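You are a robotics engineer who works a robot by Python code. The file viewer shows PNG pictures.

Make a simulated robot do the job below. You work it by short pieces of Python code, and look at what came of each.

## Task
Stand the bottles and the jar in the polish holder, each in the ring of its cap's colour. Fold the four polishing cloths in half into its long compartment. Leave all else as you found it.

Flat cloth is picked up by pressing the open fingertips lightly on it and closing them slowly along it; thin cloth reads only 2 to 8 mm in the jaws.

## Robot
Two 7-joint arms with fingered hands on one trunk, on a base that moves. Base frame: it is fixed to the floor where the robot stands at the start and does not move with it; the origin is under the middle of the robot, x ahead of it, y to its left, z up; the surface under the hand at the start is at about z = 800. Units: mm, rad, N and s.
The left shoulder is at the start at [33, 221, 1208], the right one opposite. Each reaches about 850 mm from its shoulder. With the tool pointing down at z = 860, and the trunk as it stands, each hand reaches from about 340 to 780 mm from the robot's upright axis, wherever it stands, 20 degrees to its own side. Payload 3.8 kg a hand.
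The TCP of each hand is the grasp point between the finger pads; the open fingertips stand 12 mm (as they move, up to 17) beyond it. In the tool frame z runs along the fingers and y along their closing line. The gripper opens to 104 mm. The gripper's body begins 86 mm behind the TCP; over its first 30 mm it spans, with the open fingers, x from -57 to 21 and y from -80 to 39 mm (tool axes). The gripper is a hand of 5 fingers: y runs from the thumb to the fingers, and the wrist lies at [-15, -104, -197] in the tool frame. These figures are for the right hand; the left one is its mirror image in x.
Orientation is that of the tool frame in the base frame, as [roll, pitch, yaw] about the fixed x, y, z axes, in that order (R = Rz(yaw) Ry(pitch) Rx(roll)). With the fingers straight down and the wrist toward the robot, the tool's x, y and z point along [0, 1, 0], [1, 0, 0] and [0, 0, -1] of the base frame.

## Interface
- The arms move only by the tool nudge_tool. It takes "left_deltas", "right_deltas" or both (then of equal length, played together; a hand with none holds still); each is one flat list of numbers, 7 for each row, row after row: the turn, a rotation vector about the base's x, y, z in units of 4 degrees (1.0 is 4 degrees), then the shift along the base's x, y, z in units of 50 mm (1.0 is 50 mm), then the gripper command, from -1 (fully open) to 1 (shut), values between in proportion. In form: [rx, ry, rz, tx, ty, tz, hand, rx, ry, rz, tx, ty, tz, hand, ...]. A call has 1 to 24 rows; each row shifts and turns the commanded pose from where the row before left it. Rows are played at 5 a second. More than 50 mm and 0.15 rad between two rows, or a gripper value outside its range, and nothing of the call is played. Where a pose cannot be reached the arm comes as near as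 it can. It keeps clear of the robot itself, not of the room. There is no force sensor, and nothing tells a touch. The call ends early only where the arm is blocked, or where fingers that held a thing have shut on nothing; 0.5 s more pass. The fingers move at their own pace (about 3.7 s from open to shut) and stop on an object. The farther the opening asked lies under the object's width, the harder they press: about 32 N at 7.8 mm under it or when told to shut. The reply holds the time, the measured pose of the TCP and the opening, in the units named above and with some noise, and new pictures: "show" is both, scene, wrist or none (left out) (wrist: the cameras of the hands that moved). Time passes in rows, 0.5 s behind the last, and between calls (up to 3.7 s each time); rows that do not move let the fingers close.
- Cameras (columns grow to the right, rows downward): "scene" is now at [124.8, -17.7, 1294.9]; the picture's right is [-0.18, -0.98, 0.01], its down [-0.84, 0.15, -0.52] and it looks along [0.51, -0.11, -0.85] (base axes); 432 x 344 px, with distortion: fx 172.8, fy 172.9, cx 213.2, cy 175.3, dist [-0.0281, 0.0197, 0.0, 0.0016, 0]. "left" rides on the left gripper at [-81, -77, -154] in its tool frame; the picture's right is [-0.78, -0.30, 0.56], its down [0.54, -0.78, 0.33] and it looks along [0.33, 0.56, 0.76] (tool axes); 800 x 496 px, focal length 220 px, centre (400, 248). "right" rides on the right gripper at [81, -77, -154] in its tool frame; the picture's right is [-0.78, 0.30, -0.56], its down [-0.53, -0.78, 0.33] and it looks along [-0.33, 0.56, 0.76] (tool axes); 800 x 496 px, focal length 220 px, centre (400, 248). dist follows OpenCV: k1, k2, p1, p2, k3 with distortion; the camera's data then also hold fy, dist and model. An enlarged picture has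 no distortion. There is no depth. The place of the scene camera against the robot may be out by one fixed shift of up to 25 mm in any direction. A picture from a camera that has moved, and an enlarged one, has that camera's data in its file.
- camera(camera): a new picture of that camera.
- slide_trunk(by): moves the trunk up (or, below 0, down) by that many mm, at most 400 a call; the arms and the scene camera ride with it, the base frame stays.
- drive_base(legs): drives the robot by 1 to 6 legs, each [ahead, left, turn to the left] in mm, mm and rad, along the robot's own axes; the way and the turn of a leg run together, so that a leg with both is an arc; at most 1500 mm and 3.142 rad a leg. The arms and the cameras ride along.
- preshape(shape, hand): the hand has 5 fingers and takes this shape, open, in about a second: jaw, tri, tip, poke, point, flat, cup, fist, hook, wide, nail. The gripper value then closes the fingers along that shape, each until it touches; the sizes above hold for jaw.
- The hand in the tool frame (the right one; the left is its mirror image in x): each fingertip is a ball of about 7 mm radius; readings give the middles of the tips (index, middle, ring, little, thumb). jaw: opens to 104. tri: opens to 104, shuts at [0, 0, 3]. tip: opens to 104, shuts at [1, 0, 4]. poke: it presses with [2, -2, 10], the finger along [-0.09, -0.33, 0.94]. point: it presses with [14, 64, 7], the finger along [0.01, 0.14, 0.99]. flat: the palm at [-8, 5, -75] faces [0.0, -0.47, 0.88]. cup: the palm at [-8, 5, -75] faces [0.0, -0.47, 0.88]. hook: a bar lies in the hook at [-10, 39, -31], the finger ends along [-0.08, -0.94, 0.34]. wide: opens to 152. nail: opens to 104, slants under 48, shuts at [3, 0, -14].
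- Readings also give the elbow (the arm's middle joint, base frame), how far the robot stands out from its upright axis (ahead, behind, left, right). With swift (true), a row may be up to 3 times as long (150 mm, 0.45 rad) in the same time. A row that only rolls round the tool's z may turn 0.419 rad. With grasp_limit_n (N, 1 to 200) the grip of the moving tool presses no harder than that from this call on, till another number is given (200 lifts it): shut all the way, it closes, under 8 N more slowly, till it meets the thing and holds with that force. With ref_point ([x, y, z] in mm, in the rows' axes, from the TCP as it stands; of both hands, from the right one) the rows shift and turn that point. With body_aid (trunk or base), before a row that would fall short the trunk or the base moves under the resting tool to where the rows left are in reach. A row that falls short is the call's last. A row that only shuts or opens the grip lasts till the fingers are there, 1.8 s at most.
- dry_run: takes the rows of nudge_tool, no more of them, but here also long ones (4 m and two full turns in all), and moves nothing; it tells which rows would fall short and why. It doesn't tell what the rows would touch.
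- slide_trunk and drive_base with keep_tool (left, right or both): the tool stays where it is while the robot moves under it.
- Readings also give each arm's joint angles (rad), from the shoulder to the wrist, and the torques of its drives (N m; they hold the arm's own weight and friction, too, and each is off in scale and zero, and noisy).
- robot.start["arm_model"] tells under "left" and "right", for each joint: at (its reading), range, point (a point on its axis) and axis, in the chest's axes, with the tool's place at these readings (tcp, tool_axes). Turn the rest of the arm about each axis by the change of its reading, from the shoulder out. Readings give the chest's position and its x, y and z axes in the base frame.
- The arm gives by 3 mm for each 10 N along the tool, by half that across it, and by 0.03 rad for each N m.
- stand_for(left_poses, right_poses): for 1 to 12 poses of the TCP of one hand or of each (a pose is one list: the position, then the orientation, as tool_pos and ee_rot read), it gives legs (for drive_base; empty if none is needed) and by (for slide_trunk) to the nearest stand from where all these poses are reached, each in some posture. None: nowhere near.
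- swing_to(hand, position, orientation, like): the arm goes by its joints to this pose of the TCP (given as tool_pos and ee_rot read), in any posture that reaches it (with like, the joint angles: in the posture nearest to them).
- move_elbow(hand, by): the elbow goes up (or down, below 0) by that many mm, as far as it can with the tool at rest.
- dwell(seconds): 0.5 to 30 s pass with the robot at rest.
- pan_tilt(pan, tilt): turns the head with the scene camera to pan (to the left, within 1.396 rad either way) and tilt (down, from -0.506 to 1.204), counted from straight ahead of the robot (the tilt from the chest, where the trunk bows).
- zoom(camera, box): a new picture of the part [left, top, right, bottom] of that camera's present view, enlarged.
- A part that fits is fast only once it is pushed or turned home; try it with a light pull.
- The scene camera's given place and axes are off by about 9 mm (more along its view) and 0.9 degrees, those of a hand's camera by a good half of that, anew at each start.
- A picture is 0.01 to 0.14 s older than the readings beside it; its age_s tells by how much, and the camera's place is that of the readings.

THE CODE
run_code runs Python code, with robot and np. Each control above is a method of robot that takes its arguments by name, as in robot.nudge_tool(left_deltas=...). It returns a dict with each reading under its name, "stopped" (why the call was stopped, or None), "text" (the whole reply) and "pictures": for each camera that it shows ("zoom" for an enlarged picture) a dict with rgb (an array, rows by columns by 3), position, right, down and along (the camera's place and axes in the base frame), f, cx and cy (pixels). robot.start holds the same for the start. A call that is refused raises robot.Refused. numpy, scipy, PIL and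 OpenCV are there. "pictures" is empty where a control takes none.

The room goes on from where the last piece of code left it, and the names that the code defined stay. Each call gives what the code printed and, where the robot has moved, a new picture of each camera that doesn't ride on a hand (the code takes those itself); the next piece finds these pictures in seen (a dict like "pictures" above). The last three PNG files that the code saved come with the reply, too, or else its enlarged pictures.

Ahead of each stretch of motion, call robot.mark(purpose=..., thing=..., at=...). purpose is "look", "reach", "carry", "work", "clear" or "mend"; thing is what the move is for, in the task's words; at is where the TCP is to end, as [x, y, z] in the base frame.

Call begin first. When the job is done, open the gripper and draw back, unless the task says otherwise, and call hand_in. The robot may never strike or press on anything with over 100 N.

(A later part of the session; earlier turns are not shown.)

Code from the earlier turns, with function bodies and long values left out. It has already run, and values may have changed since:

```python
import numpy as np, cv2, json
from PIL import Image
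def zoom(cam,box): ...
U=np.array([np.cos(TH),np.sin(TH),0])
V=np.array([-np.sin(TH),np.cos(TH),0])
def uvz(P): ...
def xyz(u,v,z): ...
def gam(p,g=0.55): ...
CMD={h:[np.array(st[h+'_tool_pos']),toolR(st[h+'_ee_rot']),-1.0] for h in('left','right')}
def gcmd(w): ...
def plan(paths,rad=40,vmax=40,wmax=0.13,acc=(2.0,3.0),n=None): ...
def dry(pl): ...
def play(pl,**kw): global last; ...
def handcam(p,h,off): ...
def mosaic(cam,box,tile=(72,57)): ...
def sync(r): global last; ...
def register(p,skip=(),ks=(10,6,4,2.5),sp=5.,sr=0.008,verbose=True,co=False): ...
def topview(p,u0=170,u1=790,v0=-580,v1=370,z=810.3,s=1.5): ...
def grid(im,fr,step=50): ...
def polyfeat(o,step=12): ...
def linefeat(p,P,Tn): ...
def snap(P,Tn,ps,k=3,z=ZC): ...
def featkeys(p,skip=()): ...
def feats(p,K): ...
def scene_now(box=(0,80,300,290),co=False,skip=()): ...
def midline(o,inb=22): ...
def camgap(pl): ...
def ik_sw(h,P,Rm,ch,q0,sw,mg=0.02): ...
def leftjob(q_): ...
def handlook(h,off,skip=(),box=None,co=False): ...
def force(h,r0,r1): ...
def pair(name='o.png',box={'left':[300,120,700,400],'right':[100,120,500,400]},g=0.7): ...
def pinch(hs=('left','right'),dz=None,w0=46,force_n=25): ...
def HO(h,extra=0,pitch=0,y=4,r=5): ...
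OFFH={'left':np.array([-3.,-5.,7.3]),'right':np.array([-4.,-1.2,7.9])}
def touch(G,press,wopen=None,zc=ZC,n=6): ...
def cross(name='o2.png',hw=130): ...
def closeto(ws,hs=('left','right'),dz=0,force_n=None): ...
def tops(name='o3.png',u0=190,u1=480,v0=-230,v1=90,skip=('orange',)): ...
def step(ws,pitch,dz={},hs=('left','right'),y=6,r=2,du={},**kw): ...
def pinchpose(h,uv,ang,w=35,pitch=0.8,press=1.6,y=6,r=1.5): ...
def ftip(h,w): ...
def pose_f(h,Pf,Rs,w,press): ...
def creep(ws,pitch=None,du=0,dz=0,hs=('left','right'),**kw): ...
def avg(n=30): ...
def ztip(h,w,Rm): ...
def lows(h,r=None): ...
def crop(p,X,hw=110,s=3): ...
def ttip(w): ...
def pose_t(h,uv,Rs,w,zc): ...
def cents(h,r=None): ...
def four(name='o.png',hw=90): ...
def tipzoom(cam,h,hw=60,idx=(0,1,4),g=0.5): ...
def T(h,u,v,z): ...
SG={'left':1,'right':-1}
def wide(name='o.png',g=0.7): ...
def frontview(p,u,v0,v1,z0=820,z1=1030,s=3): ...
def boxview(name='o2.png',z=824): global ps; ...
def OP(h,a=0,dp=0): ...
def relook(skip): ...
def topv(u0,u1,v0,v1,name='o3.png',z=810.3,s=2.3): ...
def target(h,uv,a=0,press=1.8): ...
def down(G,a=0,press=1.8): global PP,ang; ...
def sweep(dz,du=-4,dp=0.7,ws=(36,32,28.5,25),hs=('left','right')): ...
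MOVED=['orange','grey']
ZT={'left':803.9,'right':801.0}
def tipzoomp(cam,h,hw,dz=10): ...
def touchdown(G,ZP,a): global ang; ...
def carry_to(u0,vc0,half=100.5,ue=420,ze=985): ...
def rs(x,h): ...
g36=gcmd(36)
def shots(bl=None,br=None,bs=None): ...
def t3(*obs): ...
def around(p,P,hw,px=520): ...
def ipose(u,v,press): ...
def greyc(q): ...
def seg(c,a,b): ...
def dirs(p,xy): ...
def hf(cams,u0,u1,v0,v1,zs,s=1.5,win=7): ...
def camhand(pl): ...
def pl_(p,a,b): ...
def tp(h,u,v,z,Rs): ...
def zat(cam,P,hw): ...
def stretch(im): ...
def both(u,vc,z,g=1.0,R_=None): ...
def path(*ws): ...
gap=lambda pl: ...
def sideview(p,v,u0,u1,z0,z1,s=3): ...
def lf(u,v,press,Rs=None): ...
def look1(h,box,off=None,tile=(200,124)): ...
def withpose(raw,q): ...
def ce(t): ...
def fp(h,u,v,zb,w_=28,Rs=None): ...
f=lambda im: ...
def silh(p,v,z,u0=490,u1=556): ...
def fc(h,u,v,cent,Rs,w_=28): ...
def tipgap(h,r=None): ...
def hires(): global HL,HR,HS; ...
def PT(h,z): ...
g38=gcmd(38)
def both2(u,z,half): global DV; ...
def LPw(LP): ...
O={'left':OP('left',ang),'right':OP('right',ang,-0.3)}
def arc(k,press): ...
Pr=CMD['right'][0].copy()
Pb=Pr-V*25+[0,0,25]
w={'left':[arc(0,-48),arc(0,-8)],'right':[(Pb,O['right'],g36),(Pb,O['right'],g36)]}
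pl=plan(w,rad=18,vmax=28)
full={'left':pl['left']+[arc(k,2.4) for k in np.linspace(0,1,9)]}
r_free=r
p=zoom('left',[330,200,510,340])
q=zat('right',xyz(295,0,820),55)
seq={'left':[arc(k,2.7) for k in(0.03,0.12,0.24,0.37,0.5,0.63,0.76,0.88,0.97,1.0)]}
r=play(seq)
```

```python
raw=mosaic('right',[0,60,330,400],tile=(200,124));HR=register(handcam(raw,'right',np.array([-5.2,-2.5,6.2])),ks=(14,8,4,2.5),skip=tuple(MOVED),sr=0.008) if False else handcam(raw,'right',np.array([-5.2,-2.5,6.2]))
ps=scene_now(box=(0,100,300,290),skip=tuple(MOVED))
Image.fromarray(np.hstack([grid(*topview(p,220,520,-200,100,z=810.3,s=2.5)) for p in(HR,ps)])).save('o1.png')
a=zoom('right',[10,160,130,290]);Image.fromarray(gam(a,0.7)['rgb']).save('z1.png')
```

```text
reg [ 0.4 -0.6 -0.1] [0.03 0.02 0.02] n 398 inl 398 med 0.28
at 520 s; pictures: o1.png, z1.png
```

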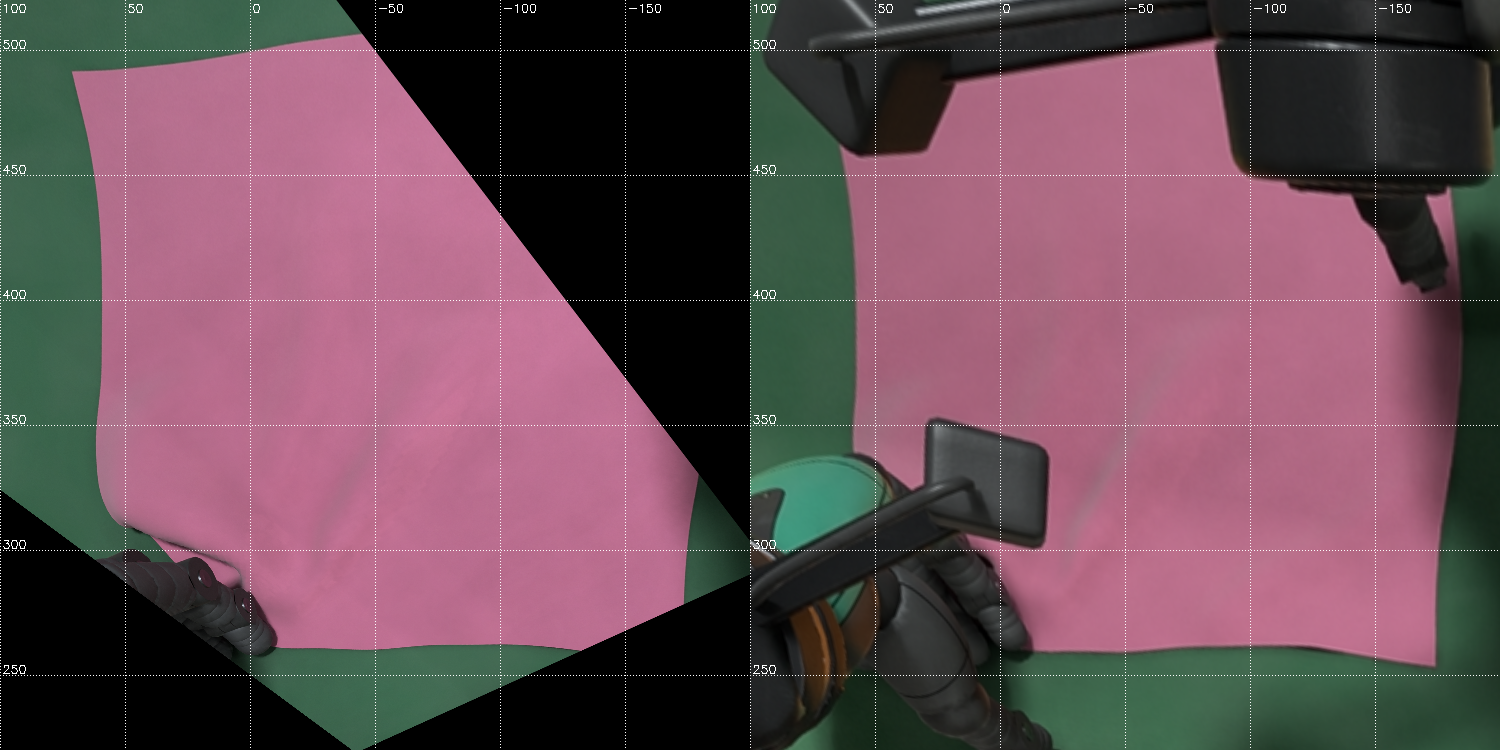

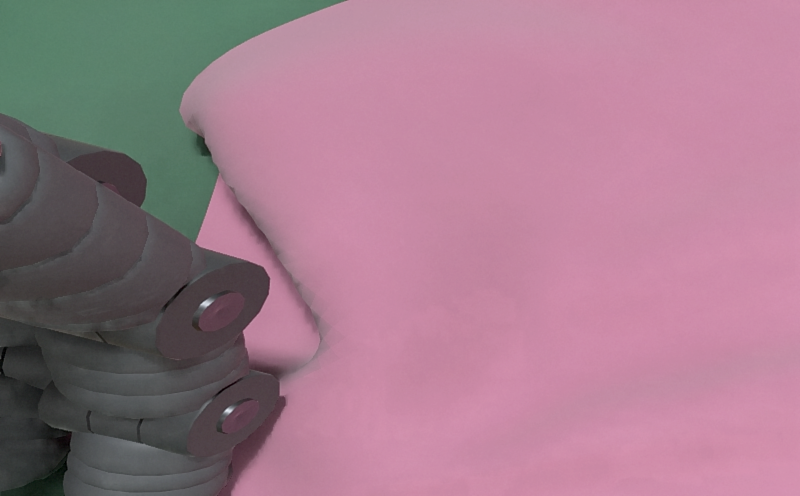

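```python
def ix(u,v,press,yaw,roll=-3.0):
    Rs=HO('left',yaw,-10,7,roll);t=(Rs@np.array([-5.8,24.5,4.]));P=xyz(u,v,0)-OFFH['left']-t;P[2]=ZT['left']-ztip('left',33,Rs).min()-press;return (P,Rs,g36)
P0,R0_,_=CMD['left']
w={'left':[(P0+[0,0,8]+U*4,R0_,g36),ix(284,26,-10,12),ix(295,27,-4,8),ix(305,28,-3,6)]}
pl=plan(w,rad=4,vmax=12,wmax=0.1)
def arc2(k,press):
    a=np.radians(52-45*k);p=np.array([262,-6])+(55+2*k)*np.array([np.sin(a),np.cos(a)])+np.array([-6*k,0]);return ix(*p,press,6+20*k)
full={'left':pl['left']+[arc2(k,2.4) for k in np.linspace(0,1,9)]}
d=dry(full);print(d);print([(s[0]-P0).round(1).tolist() for s in pl['left']])
if 'every row' in d:
    r=play(pl);r_free=r
    r=play({'left':[arc2(0,k) for k in(-0.5,1.6,2.4)]});print(force('left',r_free,r).round(1),cents('left'))
    p=zoom('left',[330,200,510,340]);q=zat('right',xyz(305,30,820),50)
    Image.fromarray(np.vstack([gam(p,0.7)['rgb'],gam(q,0.7)['rgb']])).save('z1.png')
```

```text
every row is in reach
left fingertips at the last pose, as now bent (base frame): [[260.0, 81.0, 808.0], [254.0, 97.0, 809.0], [249.0, 113.0, 814.0], [246.0, 128.0, 826.0], [213.0, 66.0, 818.0]]
[[1.7, 0.2, 3.3], [5.0, 4.0, 8.4], [8.2, 14.9, 9.7], [11.4, 25.8, 11.0], [14.6, 36.8, 12.3], [20.2, 44.4, 11.0], [29.0, 47.3, 7.1], [35.0, 49.0, 6.3], [37.3, 49.6, 6.1]]
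left [280.3, 66.7, 822.5] err [-0.4  0.5  0.1] [0.1 0.1 0.2] open 36.4 elbow [-3.8, 265.0, 1184.0] q [0.998, 1.541, -1.569, 2.367, 0.56, -0.946, 1.154] tq [5.47, 5.87, 4.57, 1.47, -0.91, 0.43, 0.17]
t 522.4 stopped None chest [-20.5, -251.6, 1210.6] base [-11.7, -250.6, 0.103]
left [281.5, 66.9, 818.4] err [0.4 0.8 1.4] [ 0.1 -0.1  0.2] open 36.4 elbow [-1.9, 265.0, 1182.1] q [0.991, 1.532, -1.574, 2.354, 0.546, -0.937, 1.162] tq [4.27, 5.64, 3.58, 1.27, -0.55, 0.3, 0.13]
t 523.2 stopped None chest [-20.8, -251.8, 1210.7] base [-11.7, -250.6, 0.103]
[1.2 0.3 2.5] [810.3 810.3 815.2 827.9 821. ]
at 523 s; pictures: scene, z1.png
```

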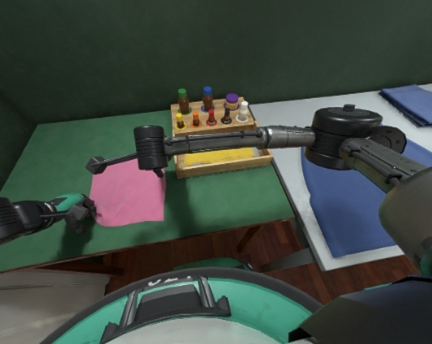

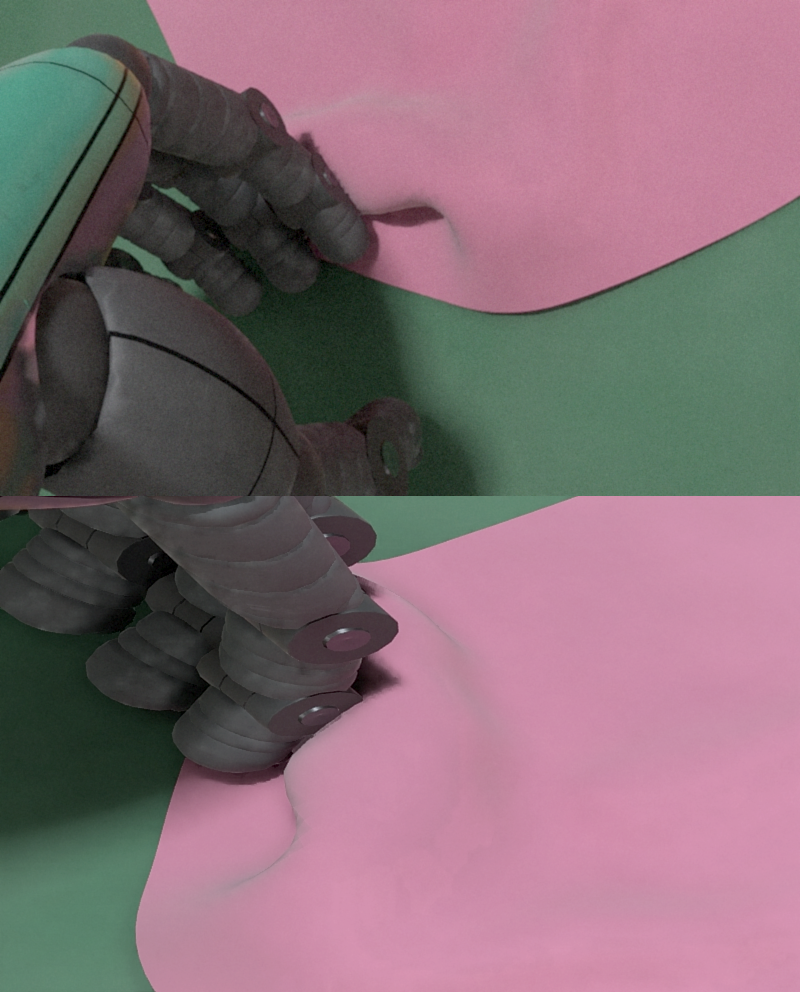

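```python
seq={'left':[arc2(k,2.8) for k in(0.03,0.12,0.24,0.37,0.5,0.63,0.76,0.88,0.97,1.0)]}
r=play(seq);print(force('left',r_free,r).round(1),cents('left'))
if r['stopped']: sync(r)
raw=mosaic('right',[0,60,330,400],tile=(200,124));HR=handcam(raw,'right',np.array([-5.2,-2.5,6.2]))
ps=scene_now(box=(0,100,300,290),skip=tuple(MOVED))
Image.fromarray(np.hstack([grid(*topview(p,220,520,-200,100,z=810.3,s=2.5)) for p in(HR,ps)])).save('o1.png')
p=zoom('left',[300,160,520,350]);Image.fromarray(gam(p,0.7)['rgb']).save('z1.png')
```

```text
left [237.9, 76.7, 818.0] err [1.1 0.5 1.4] [ 0.1 -0.4 -0.3] open 36.2 elbow [-19.9, 265.0, 1194.1] q [0.925, 1.606, -1.609, 2.471, 0.398, -1.098, 1.573] tq [3.35, 6.76, 2.52, 1.52, -0.08, -0.25, 0.05]
t 525.7 stopped None chest [-20.4, -251.8, 1210.6] base [-11.7, -250.6, 0.103]
[ 5.3 -1.   0.4] [810.  810.  814.9 827.6 820.5]
reg [-0.  -0.1 -0.1] [ 0.01 -0.01  0.01] n 399 inl 399 med 0.27
at 526 s; pictures: scene, o1.png, z1.png
```

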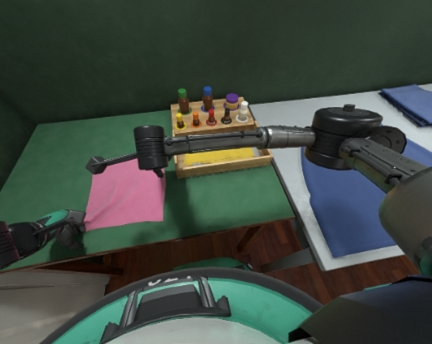

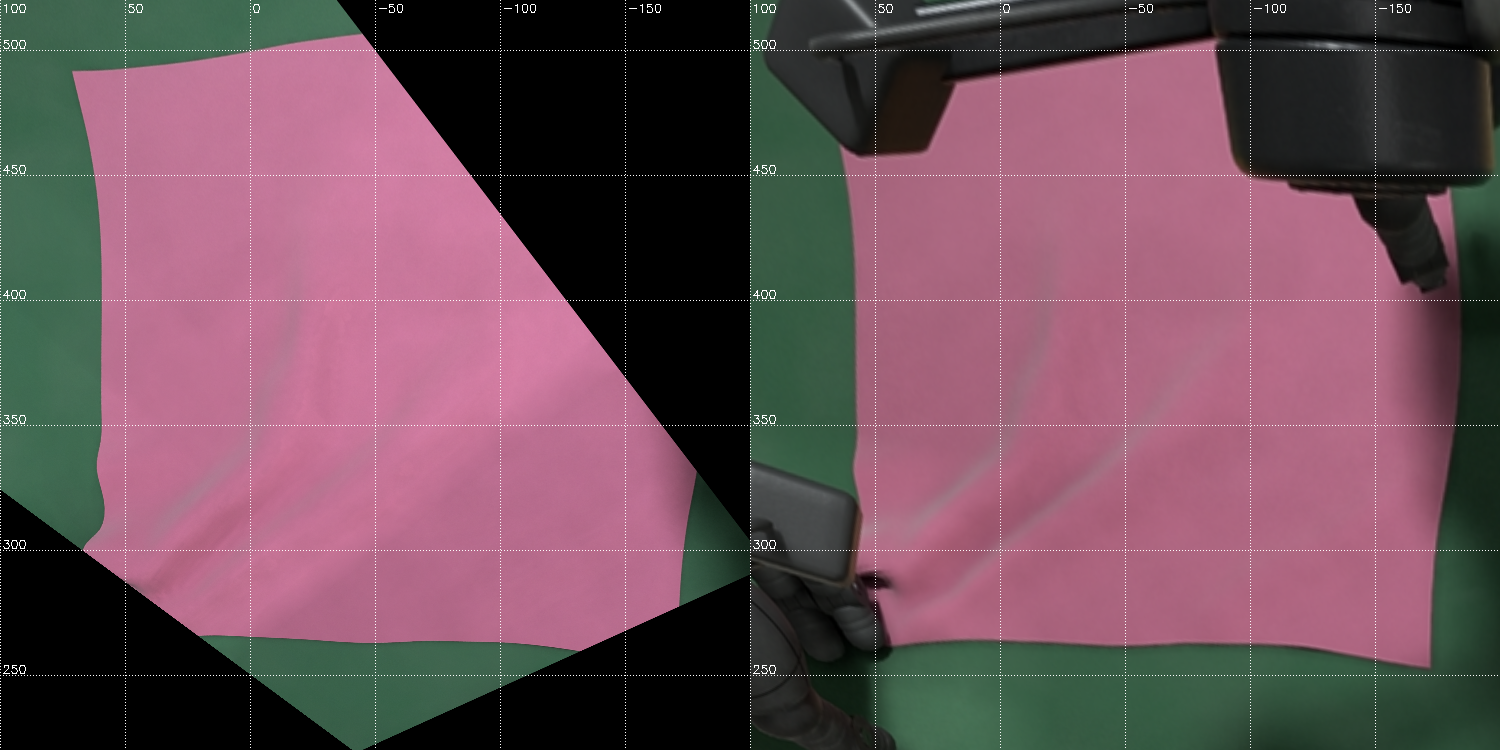

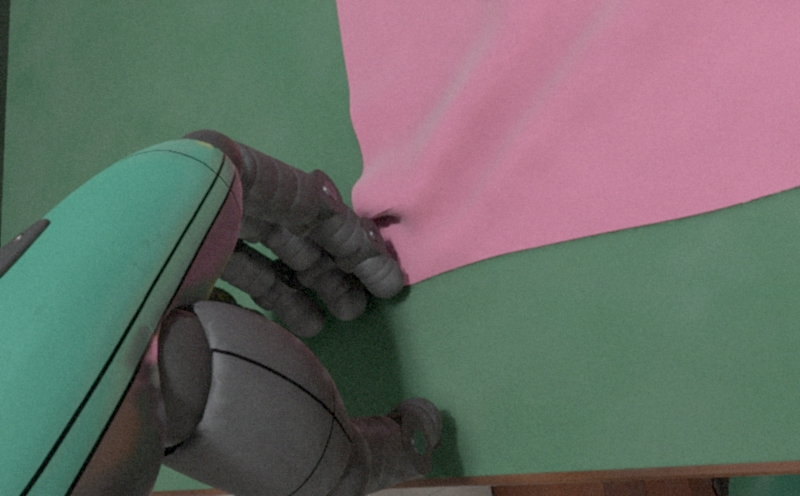

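```python
ang=3.3;G={'left':np.array([373.,37.]),'right':np.array([386.,-162.])}
OFFH['left']=np.array([-5.2,-5.5,7.7]);OFFH['right']=np.array([-5.6,-3.2,6.2])
O={'left':OP('left',ang),'right':OP('right',ang,-0.3)}
P0,R0_,_=CMD['left'];Pr=CMD['right'][0].copy()
w={'left':[(P0+[0,0,9]+U*2,R0_,g38),(P0+[0,0,36]+U*28,R0_,g38),(PT('left',858)-U*15,O['left'],g38),(PT('left',826),O['left'],g38)],
   'right':[(Pr,O['right'],g38),(Pr-[0,0,4],O['right'],g38),(PT('right',862)-V*6,O['right'],g38),(PT('right',826),O['right'],g38)]}
pl=plan(w,rad=16,vmax=28,acc=(3,3));d=dry(pl);print(d,camgap(pl));print([(s[0]-P0).round(1).tolist() for s in pl['left'][:4]])
if 'every row' in d and min(camgap(pl))>=48:
    robot.mark(purpose="reach",thing="pink polishing cloth",at=[float(x) for x in PT('right',811)])
    r=play(pl,grasp_limit_n=6);r_free=r
    if r['stopped']: sync(r)
    for h in G: print(h,cents(h),r[h+'_fingertips'])
    relook(tuple(MOVED));topv(210,530,-220,110,s=2.3)
```

```text
every row is in reach
left fingertips at the last pose, as now bent (base frame): [[397.0, 75.0, 822.0], [397.0, 92.0, 822.0], [397.0, 109.0, 827.0], [399.0, 124.0, 839.0], [346.0, 79.0, 822.0]]
right fingertips at the last pose, as now bent (base frame): [[428.0, -106.0, 822.0], [433.0, -122.0, 822.0], [438.0, -138.0, 824.0], [444.0, -151.0, 837.0], [382.0, -126.0, 822.0]] [109, 98, 80, 72, 66, 62, 63, 55, 52, 51]
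[[1.7, 0.2, 5.0], [9.2, 0.9, 16.3], [25.0, 2.3, 31.1], [44.5, 2.6, 37.0]]
left [372.2, 80.3, 826.1] err [-0.4  0.7  0.1] [-0.1 -0.1 -0. ] open 37.6 elbow [24.1, 261.0, 1164.9] q [0.974, 1.426, -1.475, 2.162, 0.475, -0.771, 1.145] tq [6.56, 5.3, 5.03, 0.92, -0.94, 0.47, 0.14]
right [405.1, -118.9, 824.8] err [-0.7  0.6 -1.2] [-0.   0.   0.1] open 38.6 elbow [293.8, -491.1, 1059.8] q [1.122, 0.271, -1.609, 1.754, 0.372, -1.361, 1.436] tq [10.41, -1.73, 7.31, 5.13, -0.82, 0.04, 0.1]
t 528.2 stopped None chest [-20.4, -251.6, 1210.3] base [-11.7, -250.6, 0.103]
left [822.8 822.6 827.3 839.8 822.3] [[-6.1, 25.1, 3.5], [11.2, 26.4, 4.1], [28.3, 26.8, -0.2], [43.7, 28.6, -12.3], [-0.5, -27.4, 3.4]]
right [821.3 821.7 824.9 837.7 821.2] [[6.4, 26.0, 4.3], [-10.8, 25.9, 3.8], [-28.3, 27.1, 0.6], [-42.2, 28.7, -12.2], [-0.5, -26.3, 2.8]]
reg [-0.2 -0.  -0.5] [ 0.1   0.05 -0.04] n 31 inl 31 med 0.07
true-told [-5.4 -5.3  7.3] [ 0.1   0.05 -0.04]
left tcp [372.4  38.  833.4] tips [[397.1, 30.4, 830.3], [399.6, 47.5, 830.0], [403.6, 79.5, 847.2], [345.1, 39.4, 829.5]]
reg [0.3 0.  0.9] [-0.18 -0.09  0.07] n 29 inl 29 med 0.07
true-told [-5.  -3.5  7.4] [-0.18 -0.09  0.07]
right tcp [ 385.9 -161.8  832.2] tips [[410.4, -150.7, 828.6], [413.4, -167.7, 829.0], [421.5, -198.2, 844.9], [360.2, -167.0, 828.8]]
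at 528 s; pictures: scene, o3.png
```

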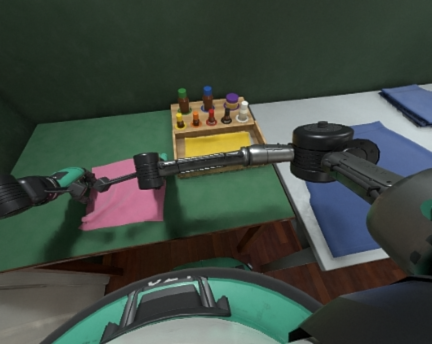

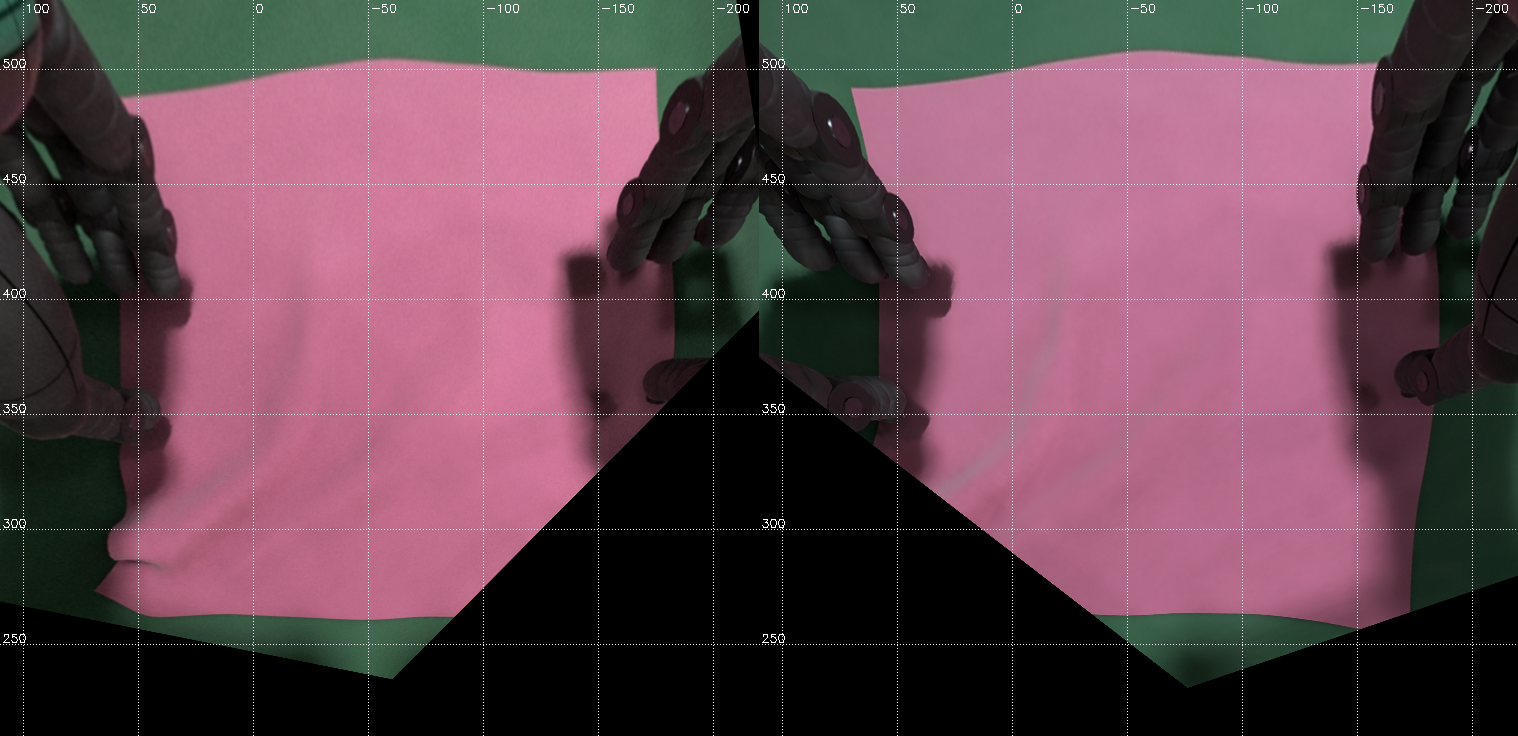

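```python
ZP={'left':811.3,'right':810.2};adj={'left':-V*2.0+U*0.5,'right':np.zeros(3)}
PP={h:PT(h,ZP[h])+adj[h] for h in G}
seq={h:[(PP[h]+[0,0,k],O[h],g38) for k in(10,5.5,2,0.4,0)] for h in G}
print(camgap(seq))
r=play(seq,grasp_limit_n=6)
if r['stopped']: sync(r)
for h in G: print(h,cents(h),force(h,r_free,r).round(1),r[h+'_fingertips'])
```

```text
[49, 49, 49, 49, 49]
left [372.6, 78.3, 814.0] err [-0.7  0.7  2.7] [-0.  -0.1  0.1] open 39.2 elbow [31.9, 260.1, 1162.0] q [1.054, 1.398, -1.59, 2.133, 0.431, -0.757, 1.192] tq [5.12, 4.63, 3.59, 1.05, -0.35, 0.46, 0.16]
right [405.7, -118.2, 812.7] err [-0.1  1.3  2.5] [0.1 0.  0.1] open 38.4 elbow [292.0, -489.0, 1055.0] q [1.103, 0.262, -1.618, 1.721, 0.353, -1.333, 1.438] tq [8.27, -1.63, 4.97, 3.04, -0.2, -0.08, -0.01]
t 529.6 stopped None chest [-21.8, -252.1, 1210.3] base [-11.7, -250.6, 0.103]
left [810.7 810.5 815.3 827.7 810.6] [1.5 1.2 2.8] [[-6.1, 25.1, 3.5], [11.2, 26.4, 4.1], [28.3, 26.8, -0.2], [43.7, 28.6, -12.3], [1.3, -27.1, 3.1]]
right [809.2 809.6 812.7 825.5 809.4] [-0.9 -0.8  7.4] [[6.4, 26.0, 4.3], [-10.8, 25.9, 3.8], [-28.3, 27.1, 0.6], [-42.2, 28.7, -12.2], [-0.9, -26.8, 2.5]]
at 530 s; pictures: scene
```

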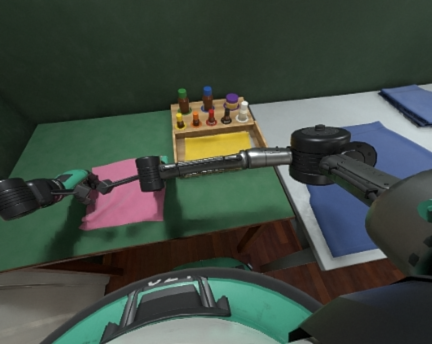

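```python
PP['left']=PP['left']+[0,0,-0.3]
DP={'left':(0,0.6),'right':(-0.3,0.1)}
seq={h:[(PP[h],OP(h,ang,DP[h][0]+(DP[h][1]-DP[h][0])*k),gcmd(w_)) for k,w_ in((0,38),(0.25,33),(0.5,28),(0.75,22),(1,16),(1,16))] for h in G}
r=play(seq,grasp_limit_n=6)
if r['stopped']: sync(r)
for h in G: print(h,cents(h),force(h,r_free,r).round(1),r[h+'_fingertips'])
four('o1.png',hw=80)
```

```text
left [371.7, 77.5, 813.8] err [-1.6 -0.1  2.8] [-0.1  0.3 -0. ] open 25.6 elbow [31.1, 259.9, 1163.2] q [1.051, 1.401, -1.592, 2.136, 0.421, -0.752, 1.201] tq [6.36, 5.54, 4.21, 0.1, -0.72, 0.22, 0.05]
right [405.2, -118.5, 812.4] err [-0.6  1.   2.2] [0.5 0.  0.2] open 24.8 elbow [291.0, -491.0, 1054.1] q [1.1, 0.269, -1.621, 1.73, 0.34, -1.326, 1.447] tq [8.02, -1.09, 4.55, 3.5, -0.35, -0.14, 0.05]
t 531.4 stopped None chest [-21.9, -252.3, 1210.3] base [-11.6, -250.6, 0.103]
left [811.1 811.7 814.5 827.2 811.5] [ 0.4 -0.8  1.8] [[-5.4, 18.0, 2.9], [11.4, 19.2, 2.7], [28.6, 15.7, 0.2], [43.0, 18.5, -12.1], [-0.2, -17.2, 2.0]]
right [809.1 808.8 811.8 825.  809.7] [-1.1 -0.7  7.5] [[6.3, 16.9, 4.0], [-10.5, 16.5, 4.1], [-27.6, 14.7, 0.8], [-43.2, 17.6, -12.5], [-0.2, -21.8, 1.9]]
at 532 s; pictures: scene, o1.png
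```

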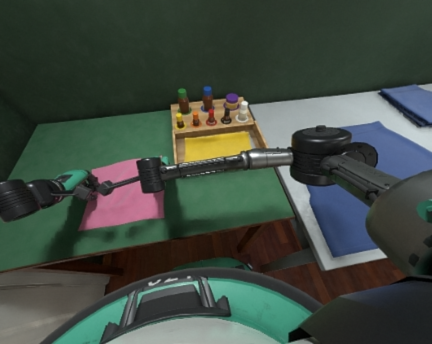

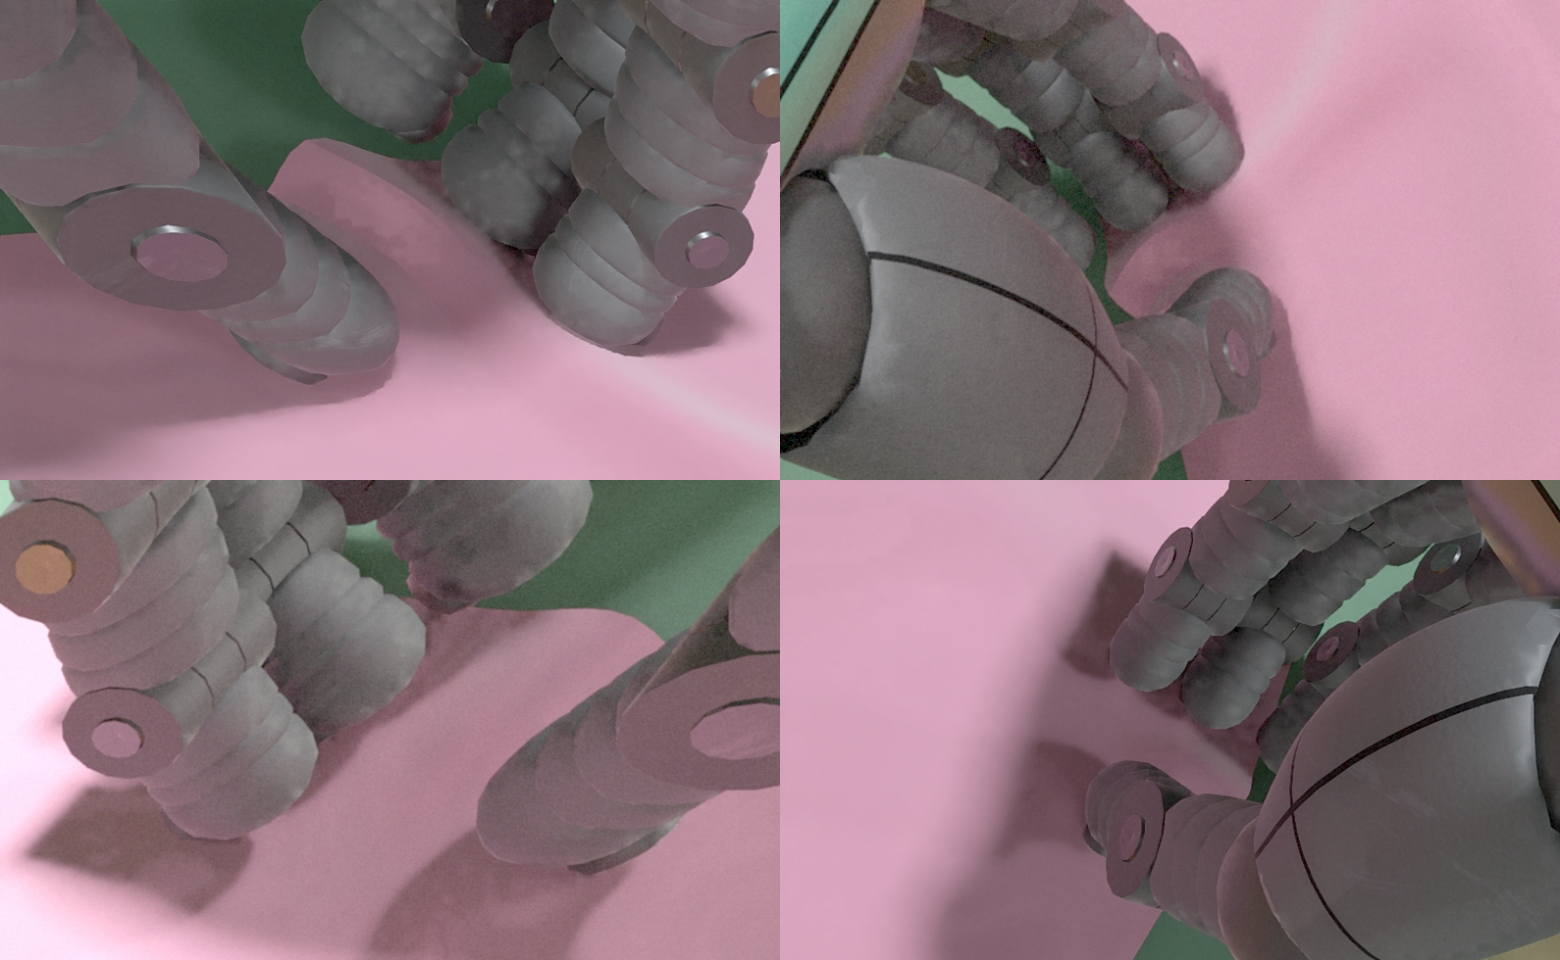

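```python
RH={h:OP(h,ang,DP[h][1]) for h in G}
seq={h:[(PP[h]+[0,0,k],RH[h],1.0) for k in(0,0,0,0.25,0.5,0.8,1.1,1.4,1.7,2.0,2.3,2.6,2.9,3.2,3.5)] for h in G}
r=play(seq,grasp_limit_n=6)
if r['stopped']: sync(r)
for h in G: print(h,cents(h),force(h,r_free,r).round(1),tipgap(h),r[h+'_fingertips'])
four('o1.png',hw=55)
```

```text
left [372.9, 78.8, 814.1] err [-0.4  1.2 -0.4] [-0.1 -0.  -0. ] open 14.8 elbow [29.9, 260.0, 1162.9] q [1.049, 1.405, -1.59, 2.14, 0.412, -0.749, 1.206] tq [6.55, 5.42, 4.22, 1.12, -0.68, 0.31, 0.14]
right [406.0, -118.6, 812.6] err [ 0.2  0.9 -1.1] [0.4 0.  0.2] open 4.8 elbow [290.9, -491.9, 1053.9] q [1.1, 0.271, -1.62, 1.731, 0.339, -1.33, 1.445] tq [10.16, -1.43, 7.37, 4.55, -0.8, 0.03, 0.07]
t 535.7 stopped None chest [-20.7, -251.8, 1210.3] base [-11.7, -250.6, 0.103]
left [811.  811.  814.8 827.5 813.7] [ 2.  -0.  -0.5] [5.3 9.5] [[-6.1, 11.1, 3.2], [11.1, 13.0, 3.7], [28.3, 9.7, 0.2], [43.0, 12.2, -12.1], [-0.5, -7.1, 0.2]]
right [810.1 809.4 811.8 824.7 810.2] [-0.7 -0.2  1.2] [1.  4.4] [[7.0, 5.2, 2.8], [-10.8, 6.3, 3.3], [-29.1, 2.6, 0.6], [-42.9, 5.2, -12.4], [0.4, -8.3, 2.1]]
at 536 s; pictures: scene, o1.png
```

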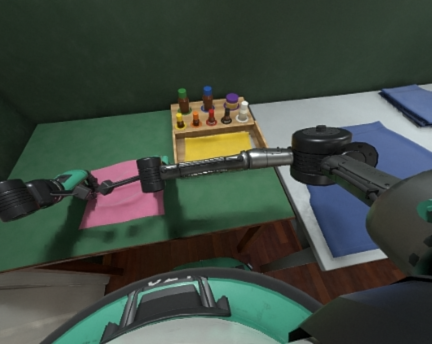

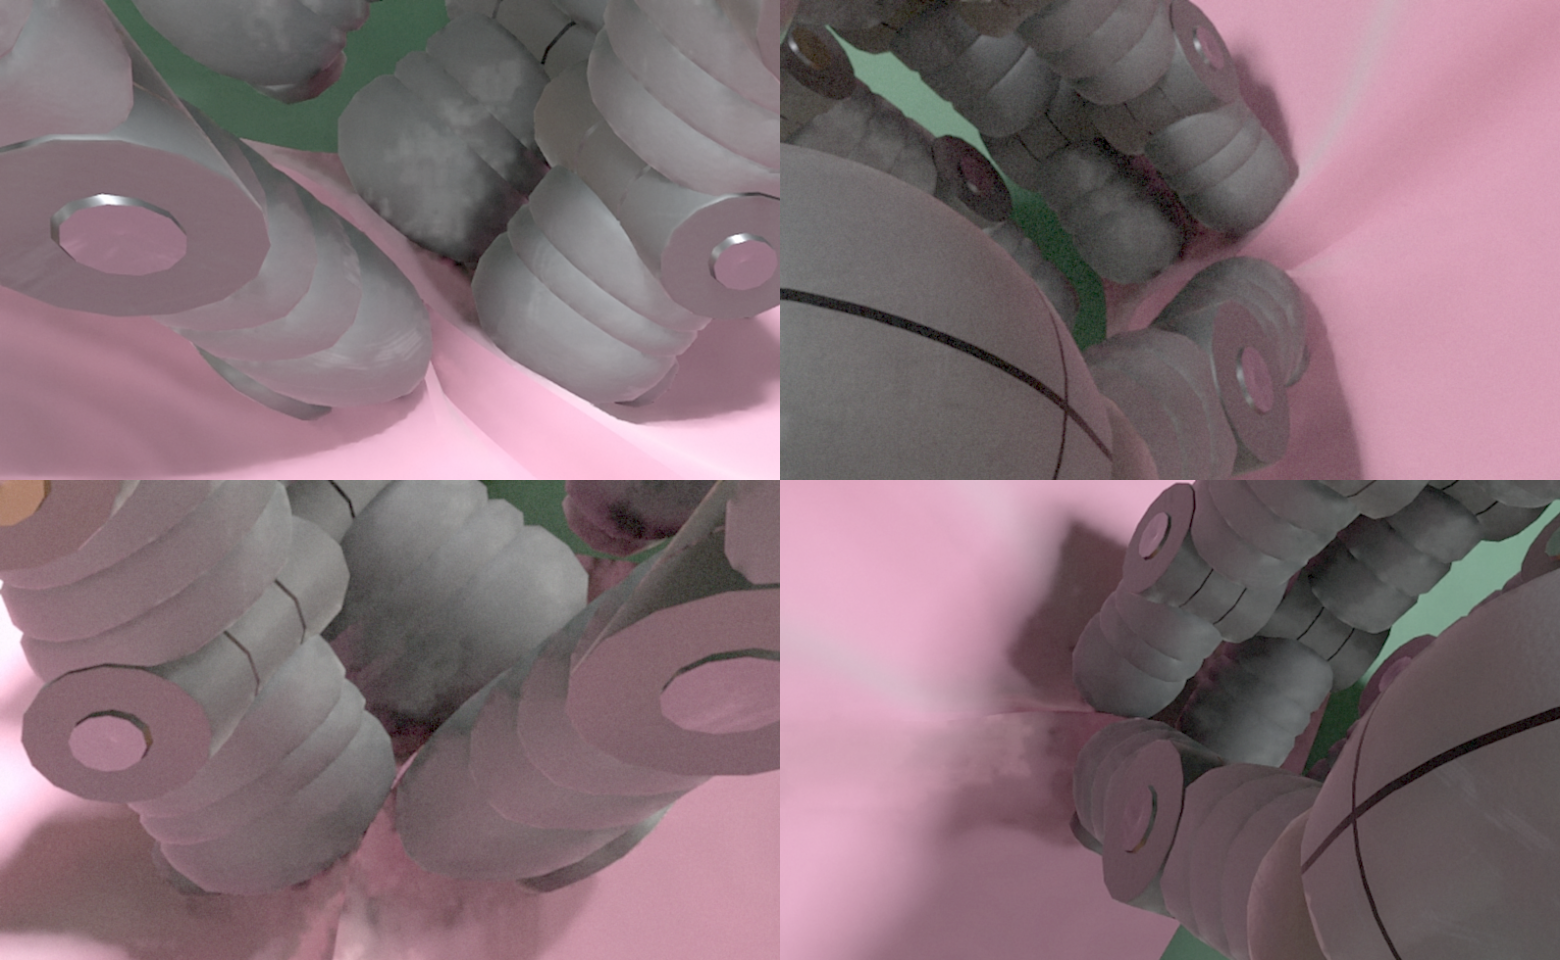

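```python
seq={'left':[(PP['left']+[0,0,k],RH['left'],1.0) for k in(3.8,4.1,4.4,4.7,5.0,5.2,5.2)]}
r=play(seq,grasp_limit_n=6)
if r['stopped']: sync(r)
for h in G: print(h,cents(h),force(h,r_free,r).round(1),tipgap(h),r[h+'_fingertips'])
four('o1.png',hw=55)
```

```text
left [372.9, 78.6, 815.9] err [-0.4  1.  -0.3] [-0.1 -0.  -0. ] open 12.8 elbow [29.0, 259.9, 1164.0] q [1.051, 1.408, -1.587, 2.143, 0.419, -0.752, 1.201] tq [6.89, 5.72, 4.92, 0.91, -0.87, 0.35, 0.21]
t 537.7 stopped None chest [-20.7, -251.7, 1210.4] base [-11.7, -250.6, 0.103]
left [812.4 813.3 816.6 829.1 815.1] [ 1.  -0.3 -1. ] [3.2 8.2] [[-6.4, 9.9, 3.6], [11.3, 11.9, 3.1], [28.3, 9.7, 0.2], [42.7, 11.0, -12.0], [-1.3, -6.2, 0.6]]
right [810.  809.3 811.7 824.6 810.1] [-0.2 -0.   1.2] [1.  4.4] [[7.0, 5.2, 2.8], [-10.8, 6.3, 3.3], [-29.1, 2.6, 0.6], [-42.9, 5.2, -12.4], [0.4, -8.3, 2.1]]
at 538 s; pictures: scene, o1.png
```

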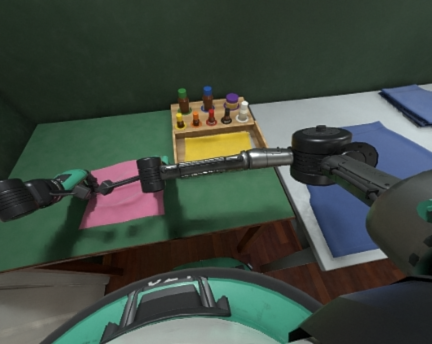

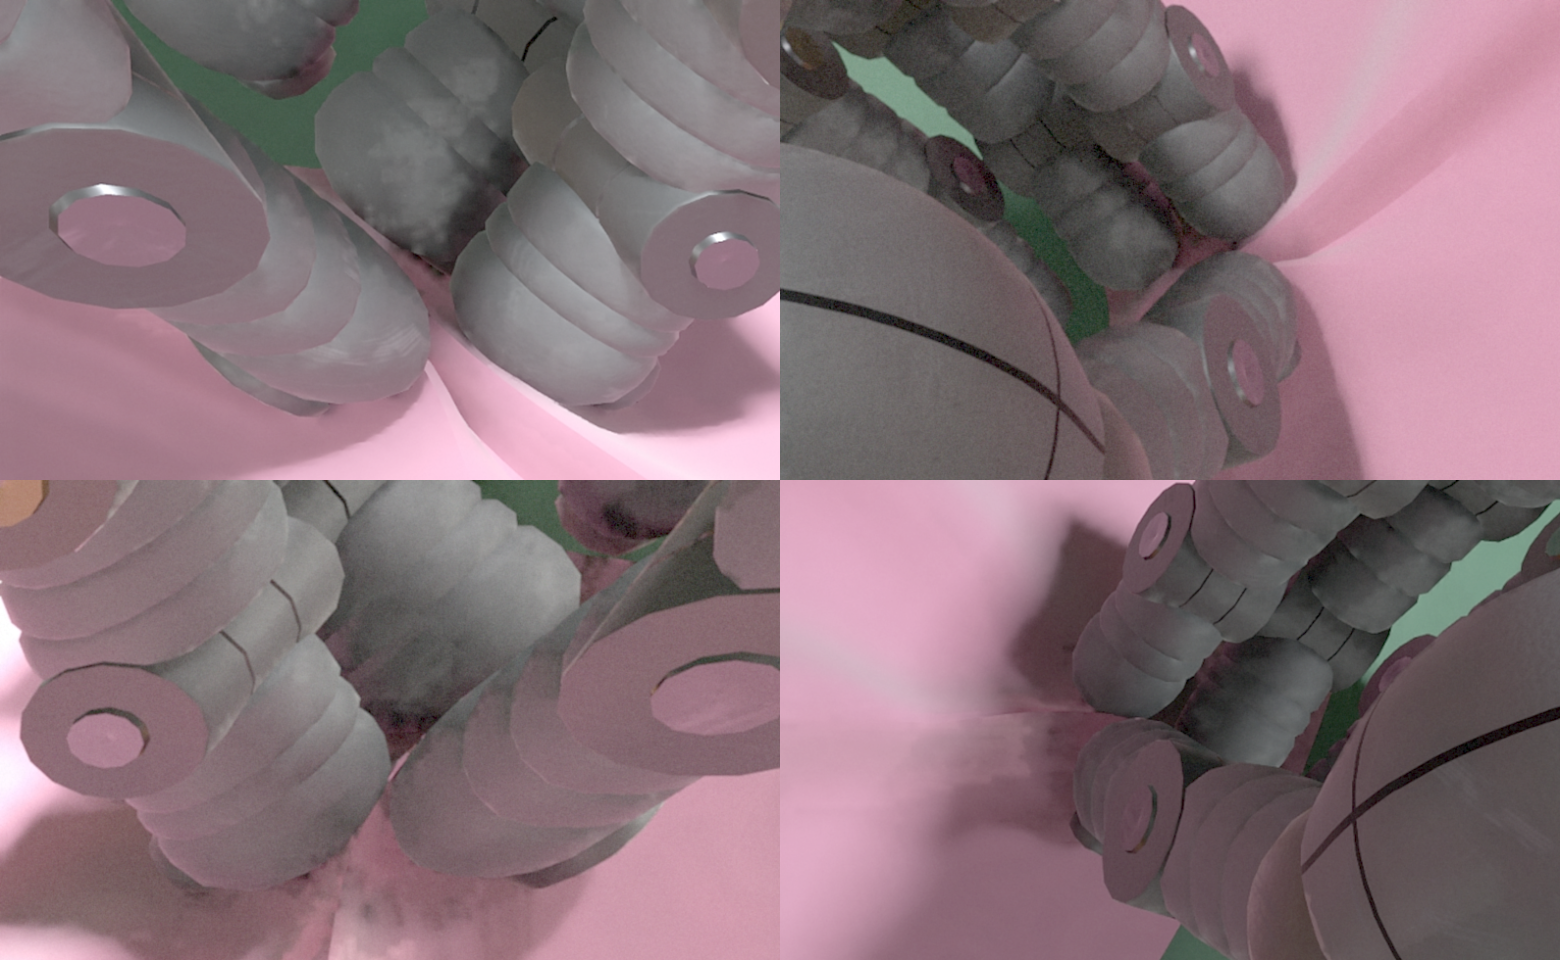

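```python
seq={'left':[(PP['left']+[0,0,k],RH['left'],1.0) for k in(4.8,4.5,4.5,4.5,4.5)]}
r=play(seq,grasp_limit_n=8);print(tipgap('left'),r['left_fingertips'])
if tipgap('left').min()<2.6:
    B0={h:CMD[h][0].copy() for h in G}
    seq={h:[(B0[h]+[0,0,k+(k/25*1.5 if h=='right' else 0)]-SG[h]*V*k*0.03,RH[h],1.0) for k in(0.6,1.6,3.2,5.5,8.5,12,16,20,23.5,25)] for h in G}
    print(camgap(seq))
    robot.mark(purpose="carry",thing="pink polishing cloth",at=[float(x) for x in seq['right'][-1][0]])
    r=play(seq)
    if r['stopped']: sync(r)
    for h in G: print(h,tipgap(h),r[h+'_fingertips'])
four('o1.png',hw=70)
```

```text
left [372.8, 78.5, 816.0] err [-0.5  0.9  0.5] [-0.1 -0.  -0. ] open 9.0 elbow [29.0, 259.9, 1164.0] q [1.051, 1.408, -1.587, 2.143, 0.419, -0.752, 1.201] tq [7.04, 5.74, 4.7, 0.67, -0.85, 0.35, 0.05]
t 538.8 stopped None chest [-20.7, -251.8, 1210.4] base [-11.7, -250.6, 0.103]
[-0.3  2.6] [[-6.0, 8.8, 3.5], [10.8, 9.6, 1.3], [27.3, 8.0, 0.2], [42.2, 8.8, -11.8], [0.1, -3.1, 0.7]]
[49, 49, 49, 49, 49, 48, 48, 48, 48, 48]
STOPPED time_s: 540.8
left_tool_pos: [373.1, 78.2, 837.4]
left_ee_rot: [3.115, -0.023, 1.606]
left_opening: 0.0
left_shape: jaw
left_fingertips: [[-5.8, 6.2, 4.5], [11.8, 5.0, 4.1], [27.9, 2.5, 0.5], [41.6, 5.2, -12.7], [0.1, -4.6, 2.6]]
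left_joint angles: [1.079, 1.442, -1.56, 2.187, 0.487, -0.782, 1.152]
left_joint torques: [7.02, 5.14, 5.33, 0.16, -0.76, 0.36, 0.17]
left_elbow: [22.9, 262.1, 1171.1]
right_tool_pos: [406.0, -118.0, 835.8]
right_ee_rot: [3.11, -0.014, 1.854]
right_opening: 4.8
right_shape: jaw
right_fingertips: [[7.0, 5.2, 2.8], [-10.8, 6.3, 3.3], [-29.1, 2.6, 0.6], [-42.9, 5.2, -12.4], [0.4, -8.3, 2.1]]
right_joint angles: [1.141, 0.279, -1.604, 1.777, 0.382, -1.368, 1.442]
right_joint torques: [10.23, -1.79, 7.14, 4.37, -0.68, -0.01, 0.03]
right_elbow: [296.9, -493.0, 1065.0]
left joints allow a turn about the tool's z of: [0.349, -2.094]
right joints allow a turn about the tool's z of: [2.094, -3.142]
trunk travel left (down, up): [-282.0, 175.0]
robot x, y, heading: [-11.7, -250.6, 0.103]
stands out: [480.0, 350.0, 570.0, 330.0]
chest position: [-20.7, -251.7, 1210.3]
chest axes: [[0.9914, 0.1024, -0.0816], [-0.1028, 0.9947, -0.0001], [0.0811, 0.0085, 0.9967]]
head pan, tilt: [-0.185, 0.941]
stopped in row 9 (left hand): the held thing left the tool; the commanded pose is now the measured one
left [373.1, 78.2, 837.4] err [-0.3  1.3 -3.1] [ 0. -0. -0.] open 0.0 elbow [22.9, 262.1, 1171.1] q [1.079, 1.442, -1.56, 2.187, 0.487, -0.782, 1.152] tq [7.02, 5.14, 5.33, 0.16, -0.76, 0.36, 0.17]
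right [406.0, -118.0, 835.8] err [ 0.2  0.7 -4.4] [0.5 0.  0.2] open 4.8 elbow [296.9, -493.0, 1065.0] q [1.141, 0.279, -1.604, 1.777, 0.382, -1.368, 1.442] tq [10.23, -1.79, 7.14, 4.37, -0.68, -0.01, 0.03]
t 540.8 stopped stopped in row 9 (left hand): the held thing left the tool; the commanded pose is now the measured one chest [-20.7, -251.7, 1210.3] base [-11.7, -250.6, 0.103]
left [373.1, 78.2, 837.4] err [0. 0. 0.] [0. 0. 0.] open 0.0 elbow [22.9, 262.1, 1171.1] q [1.079, 1.442, -1.56, 2.187, 0.487, -0.782, 1.152] tq [7.02, 5.14, 5.33, 0.16, -0.76, 0.36, 0.17]
right [406.0, -118.0, 835.8] err [0. 0. 0.] [0. 0. 0.] open 4.8 elbow [296.9, -493.0, 1065.0] q [1.141, 0.279, -1.604, 1.777, 0.382, -1.368, 1.442] tq [10.23, -1.79, 7.14, 4.37, -0.68, -0.01, 0.03]
t 540.8 stopped stopped in row 9 (left hand): the held thing left the tool; the commanded pose is now the measured one chest [-20.7, -251.7, 1210.3] base [-11.7, -250.6, 0.103]
left [-1.5  1.2] [[-5.8, 6.2, 4.5], [11.8, 5.0, 4.1], [27.9, 2.5, 0.5], [41.6, 5.2, -12.7], [0.1, -4.6, 2.6]]
right [1.  4.4] [[7.0, 5.2, 2.8], [-10.8, 6.3, 3.3], [-29.1, 2.6, 0.6], [-42.9, 5.2, -12.4], [0.4, -8.3, 2.1]]
at 541 s; pictures: scene, o1.png
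```

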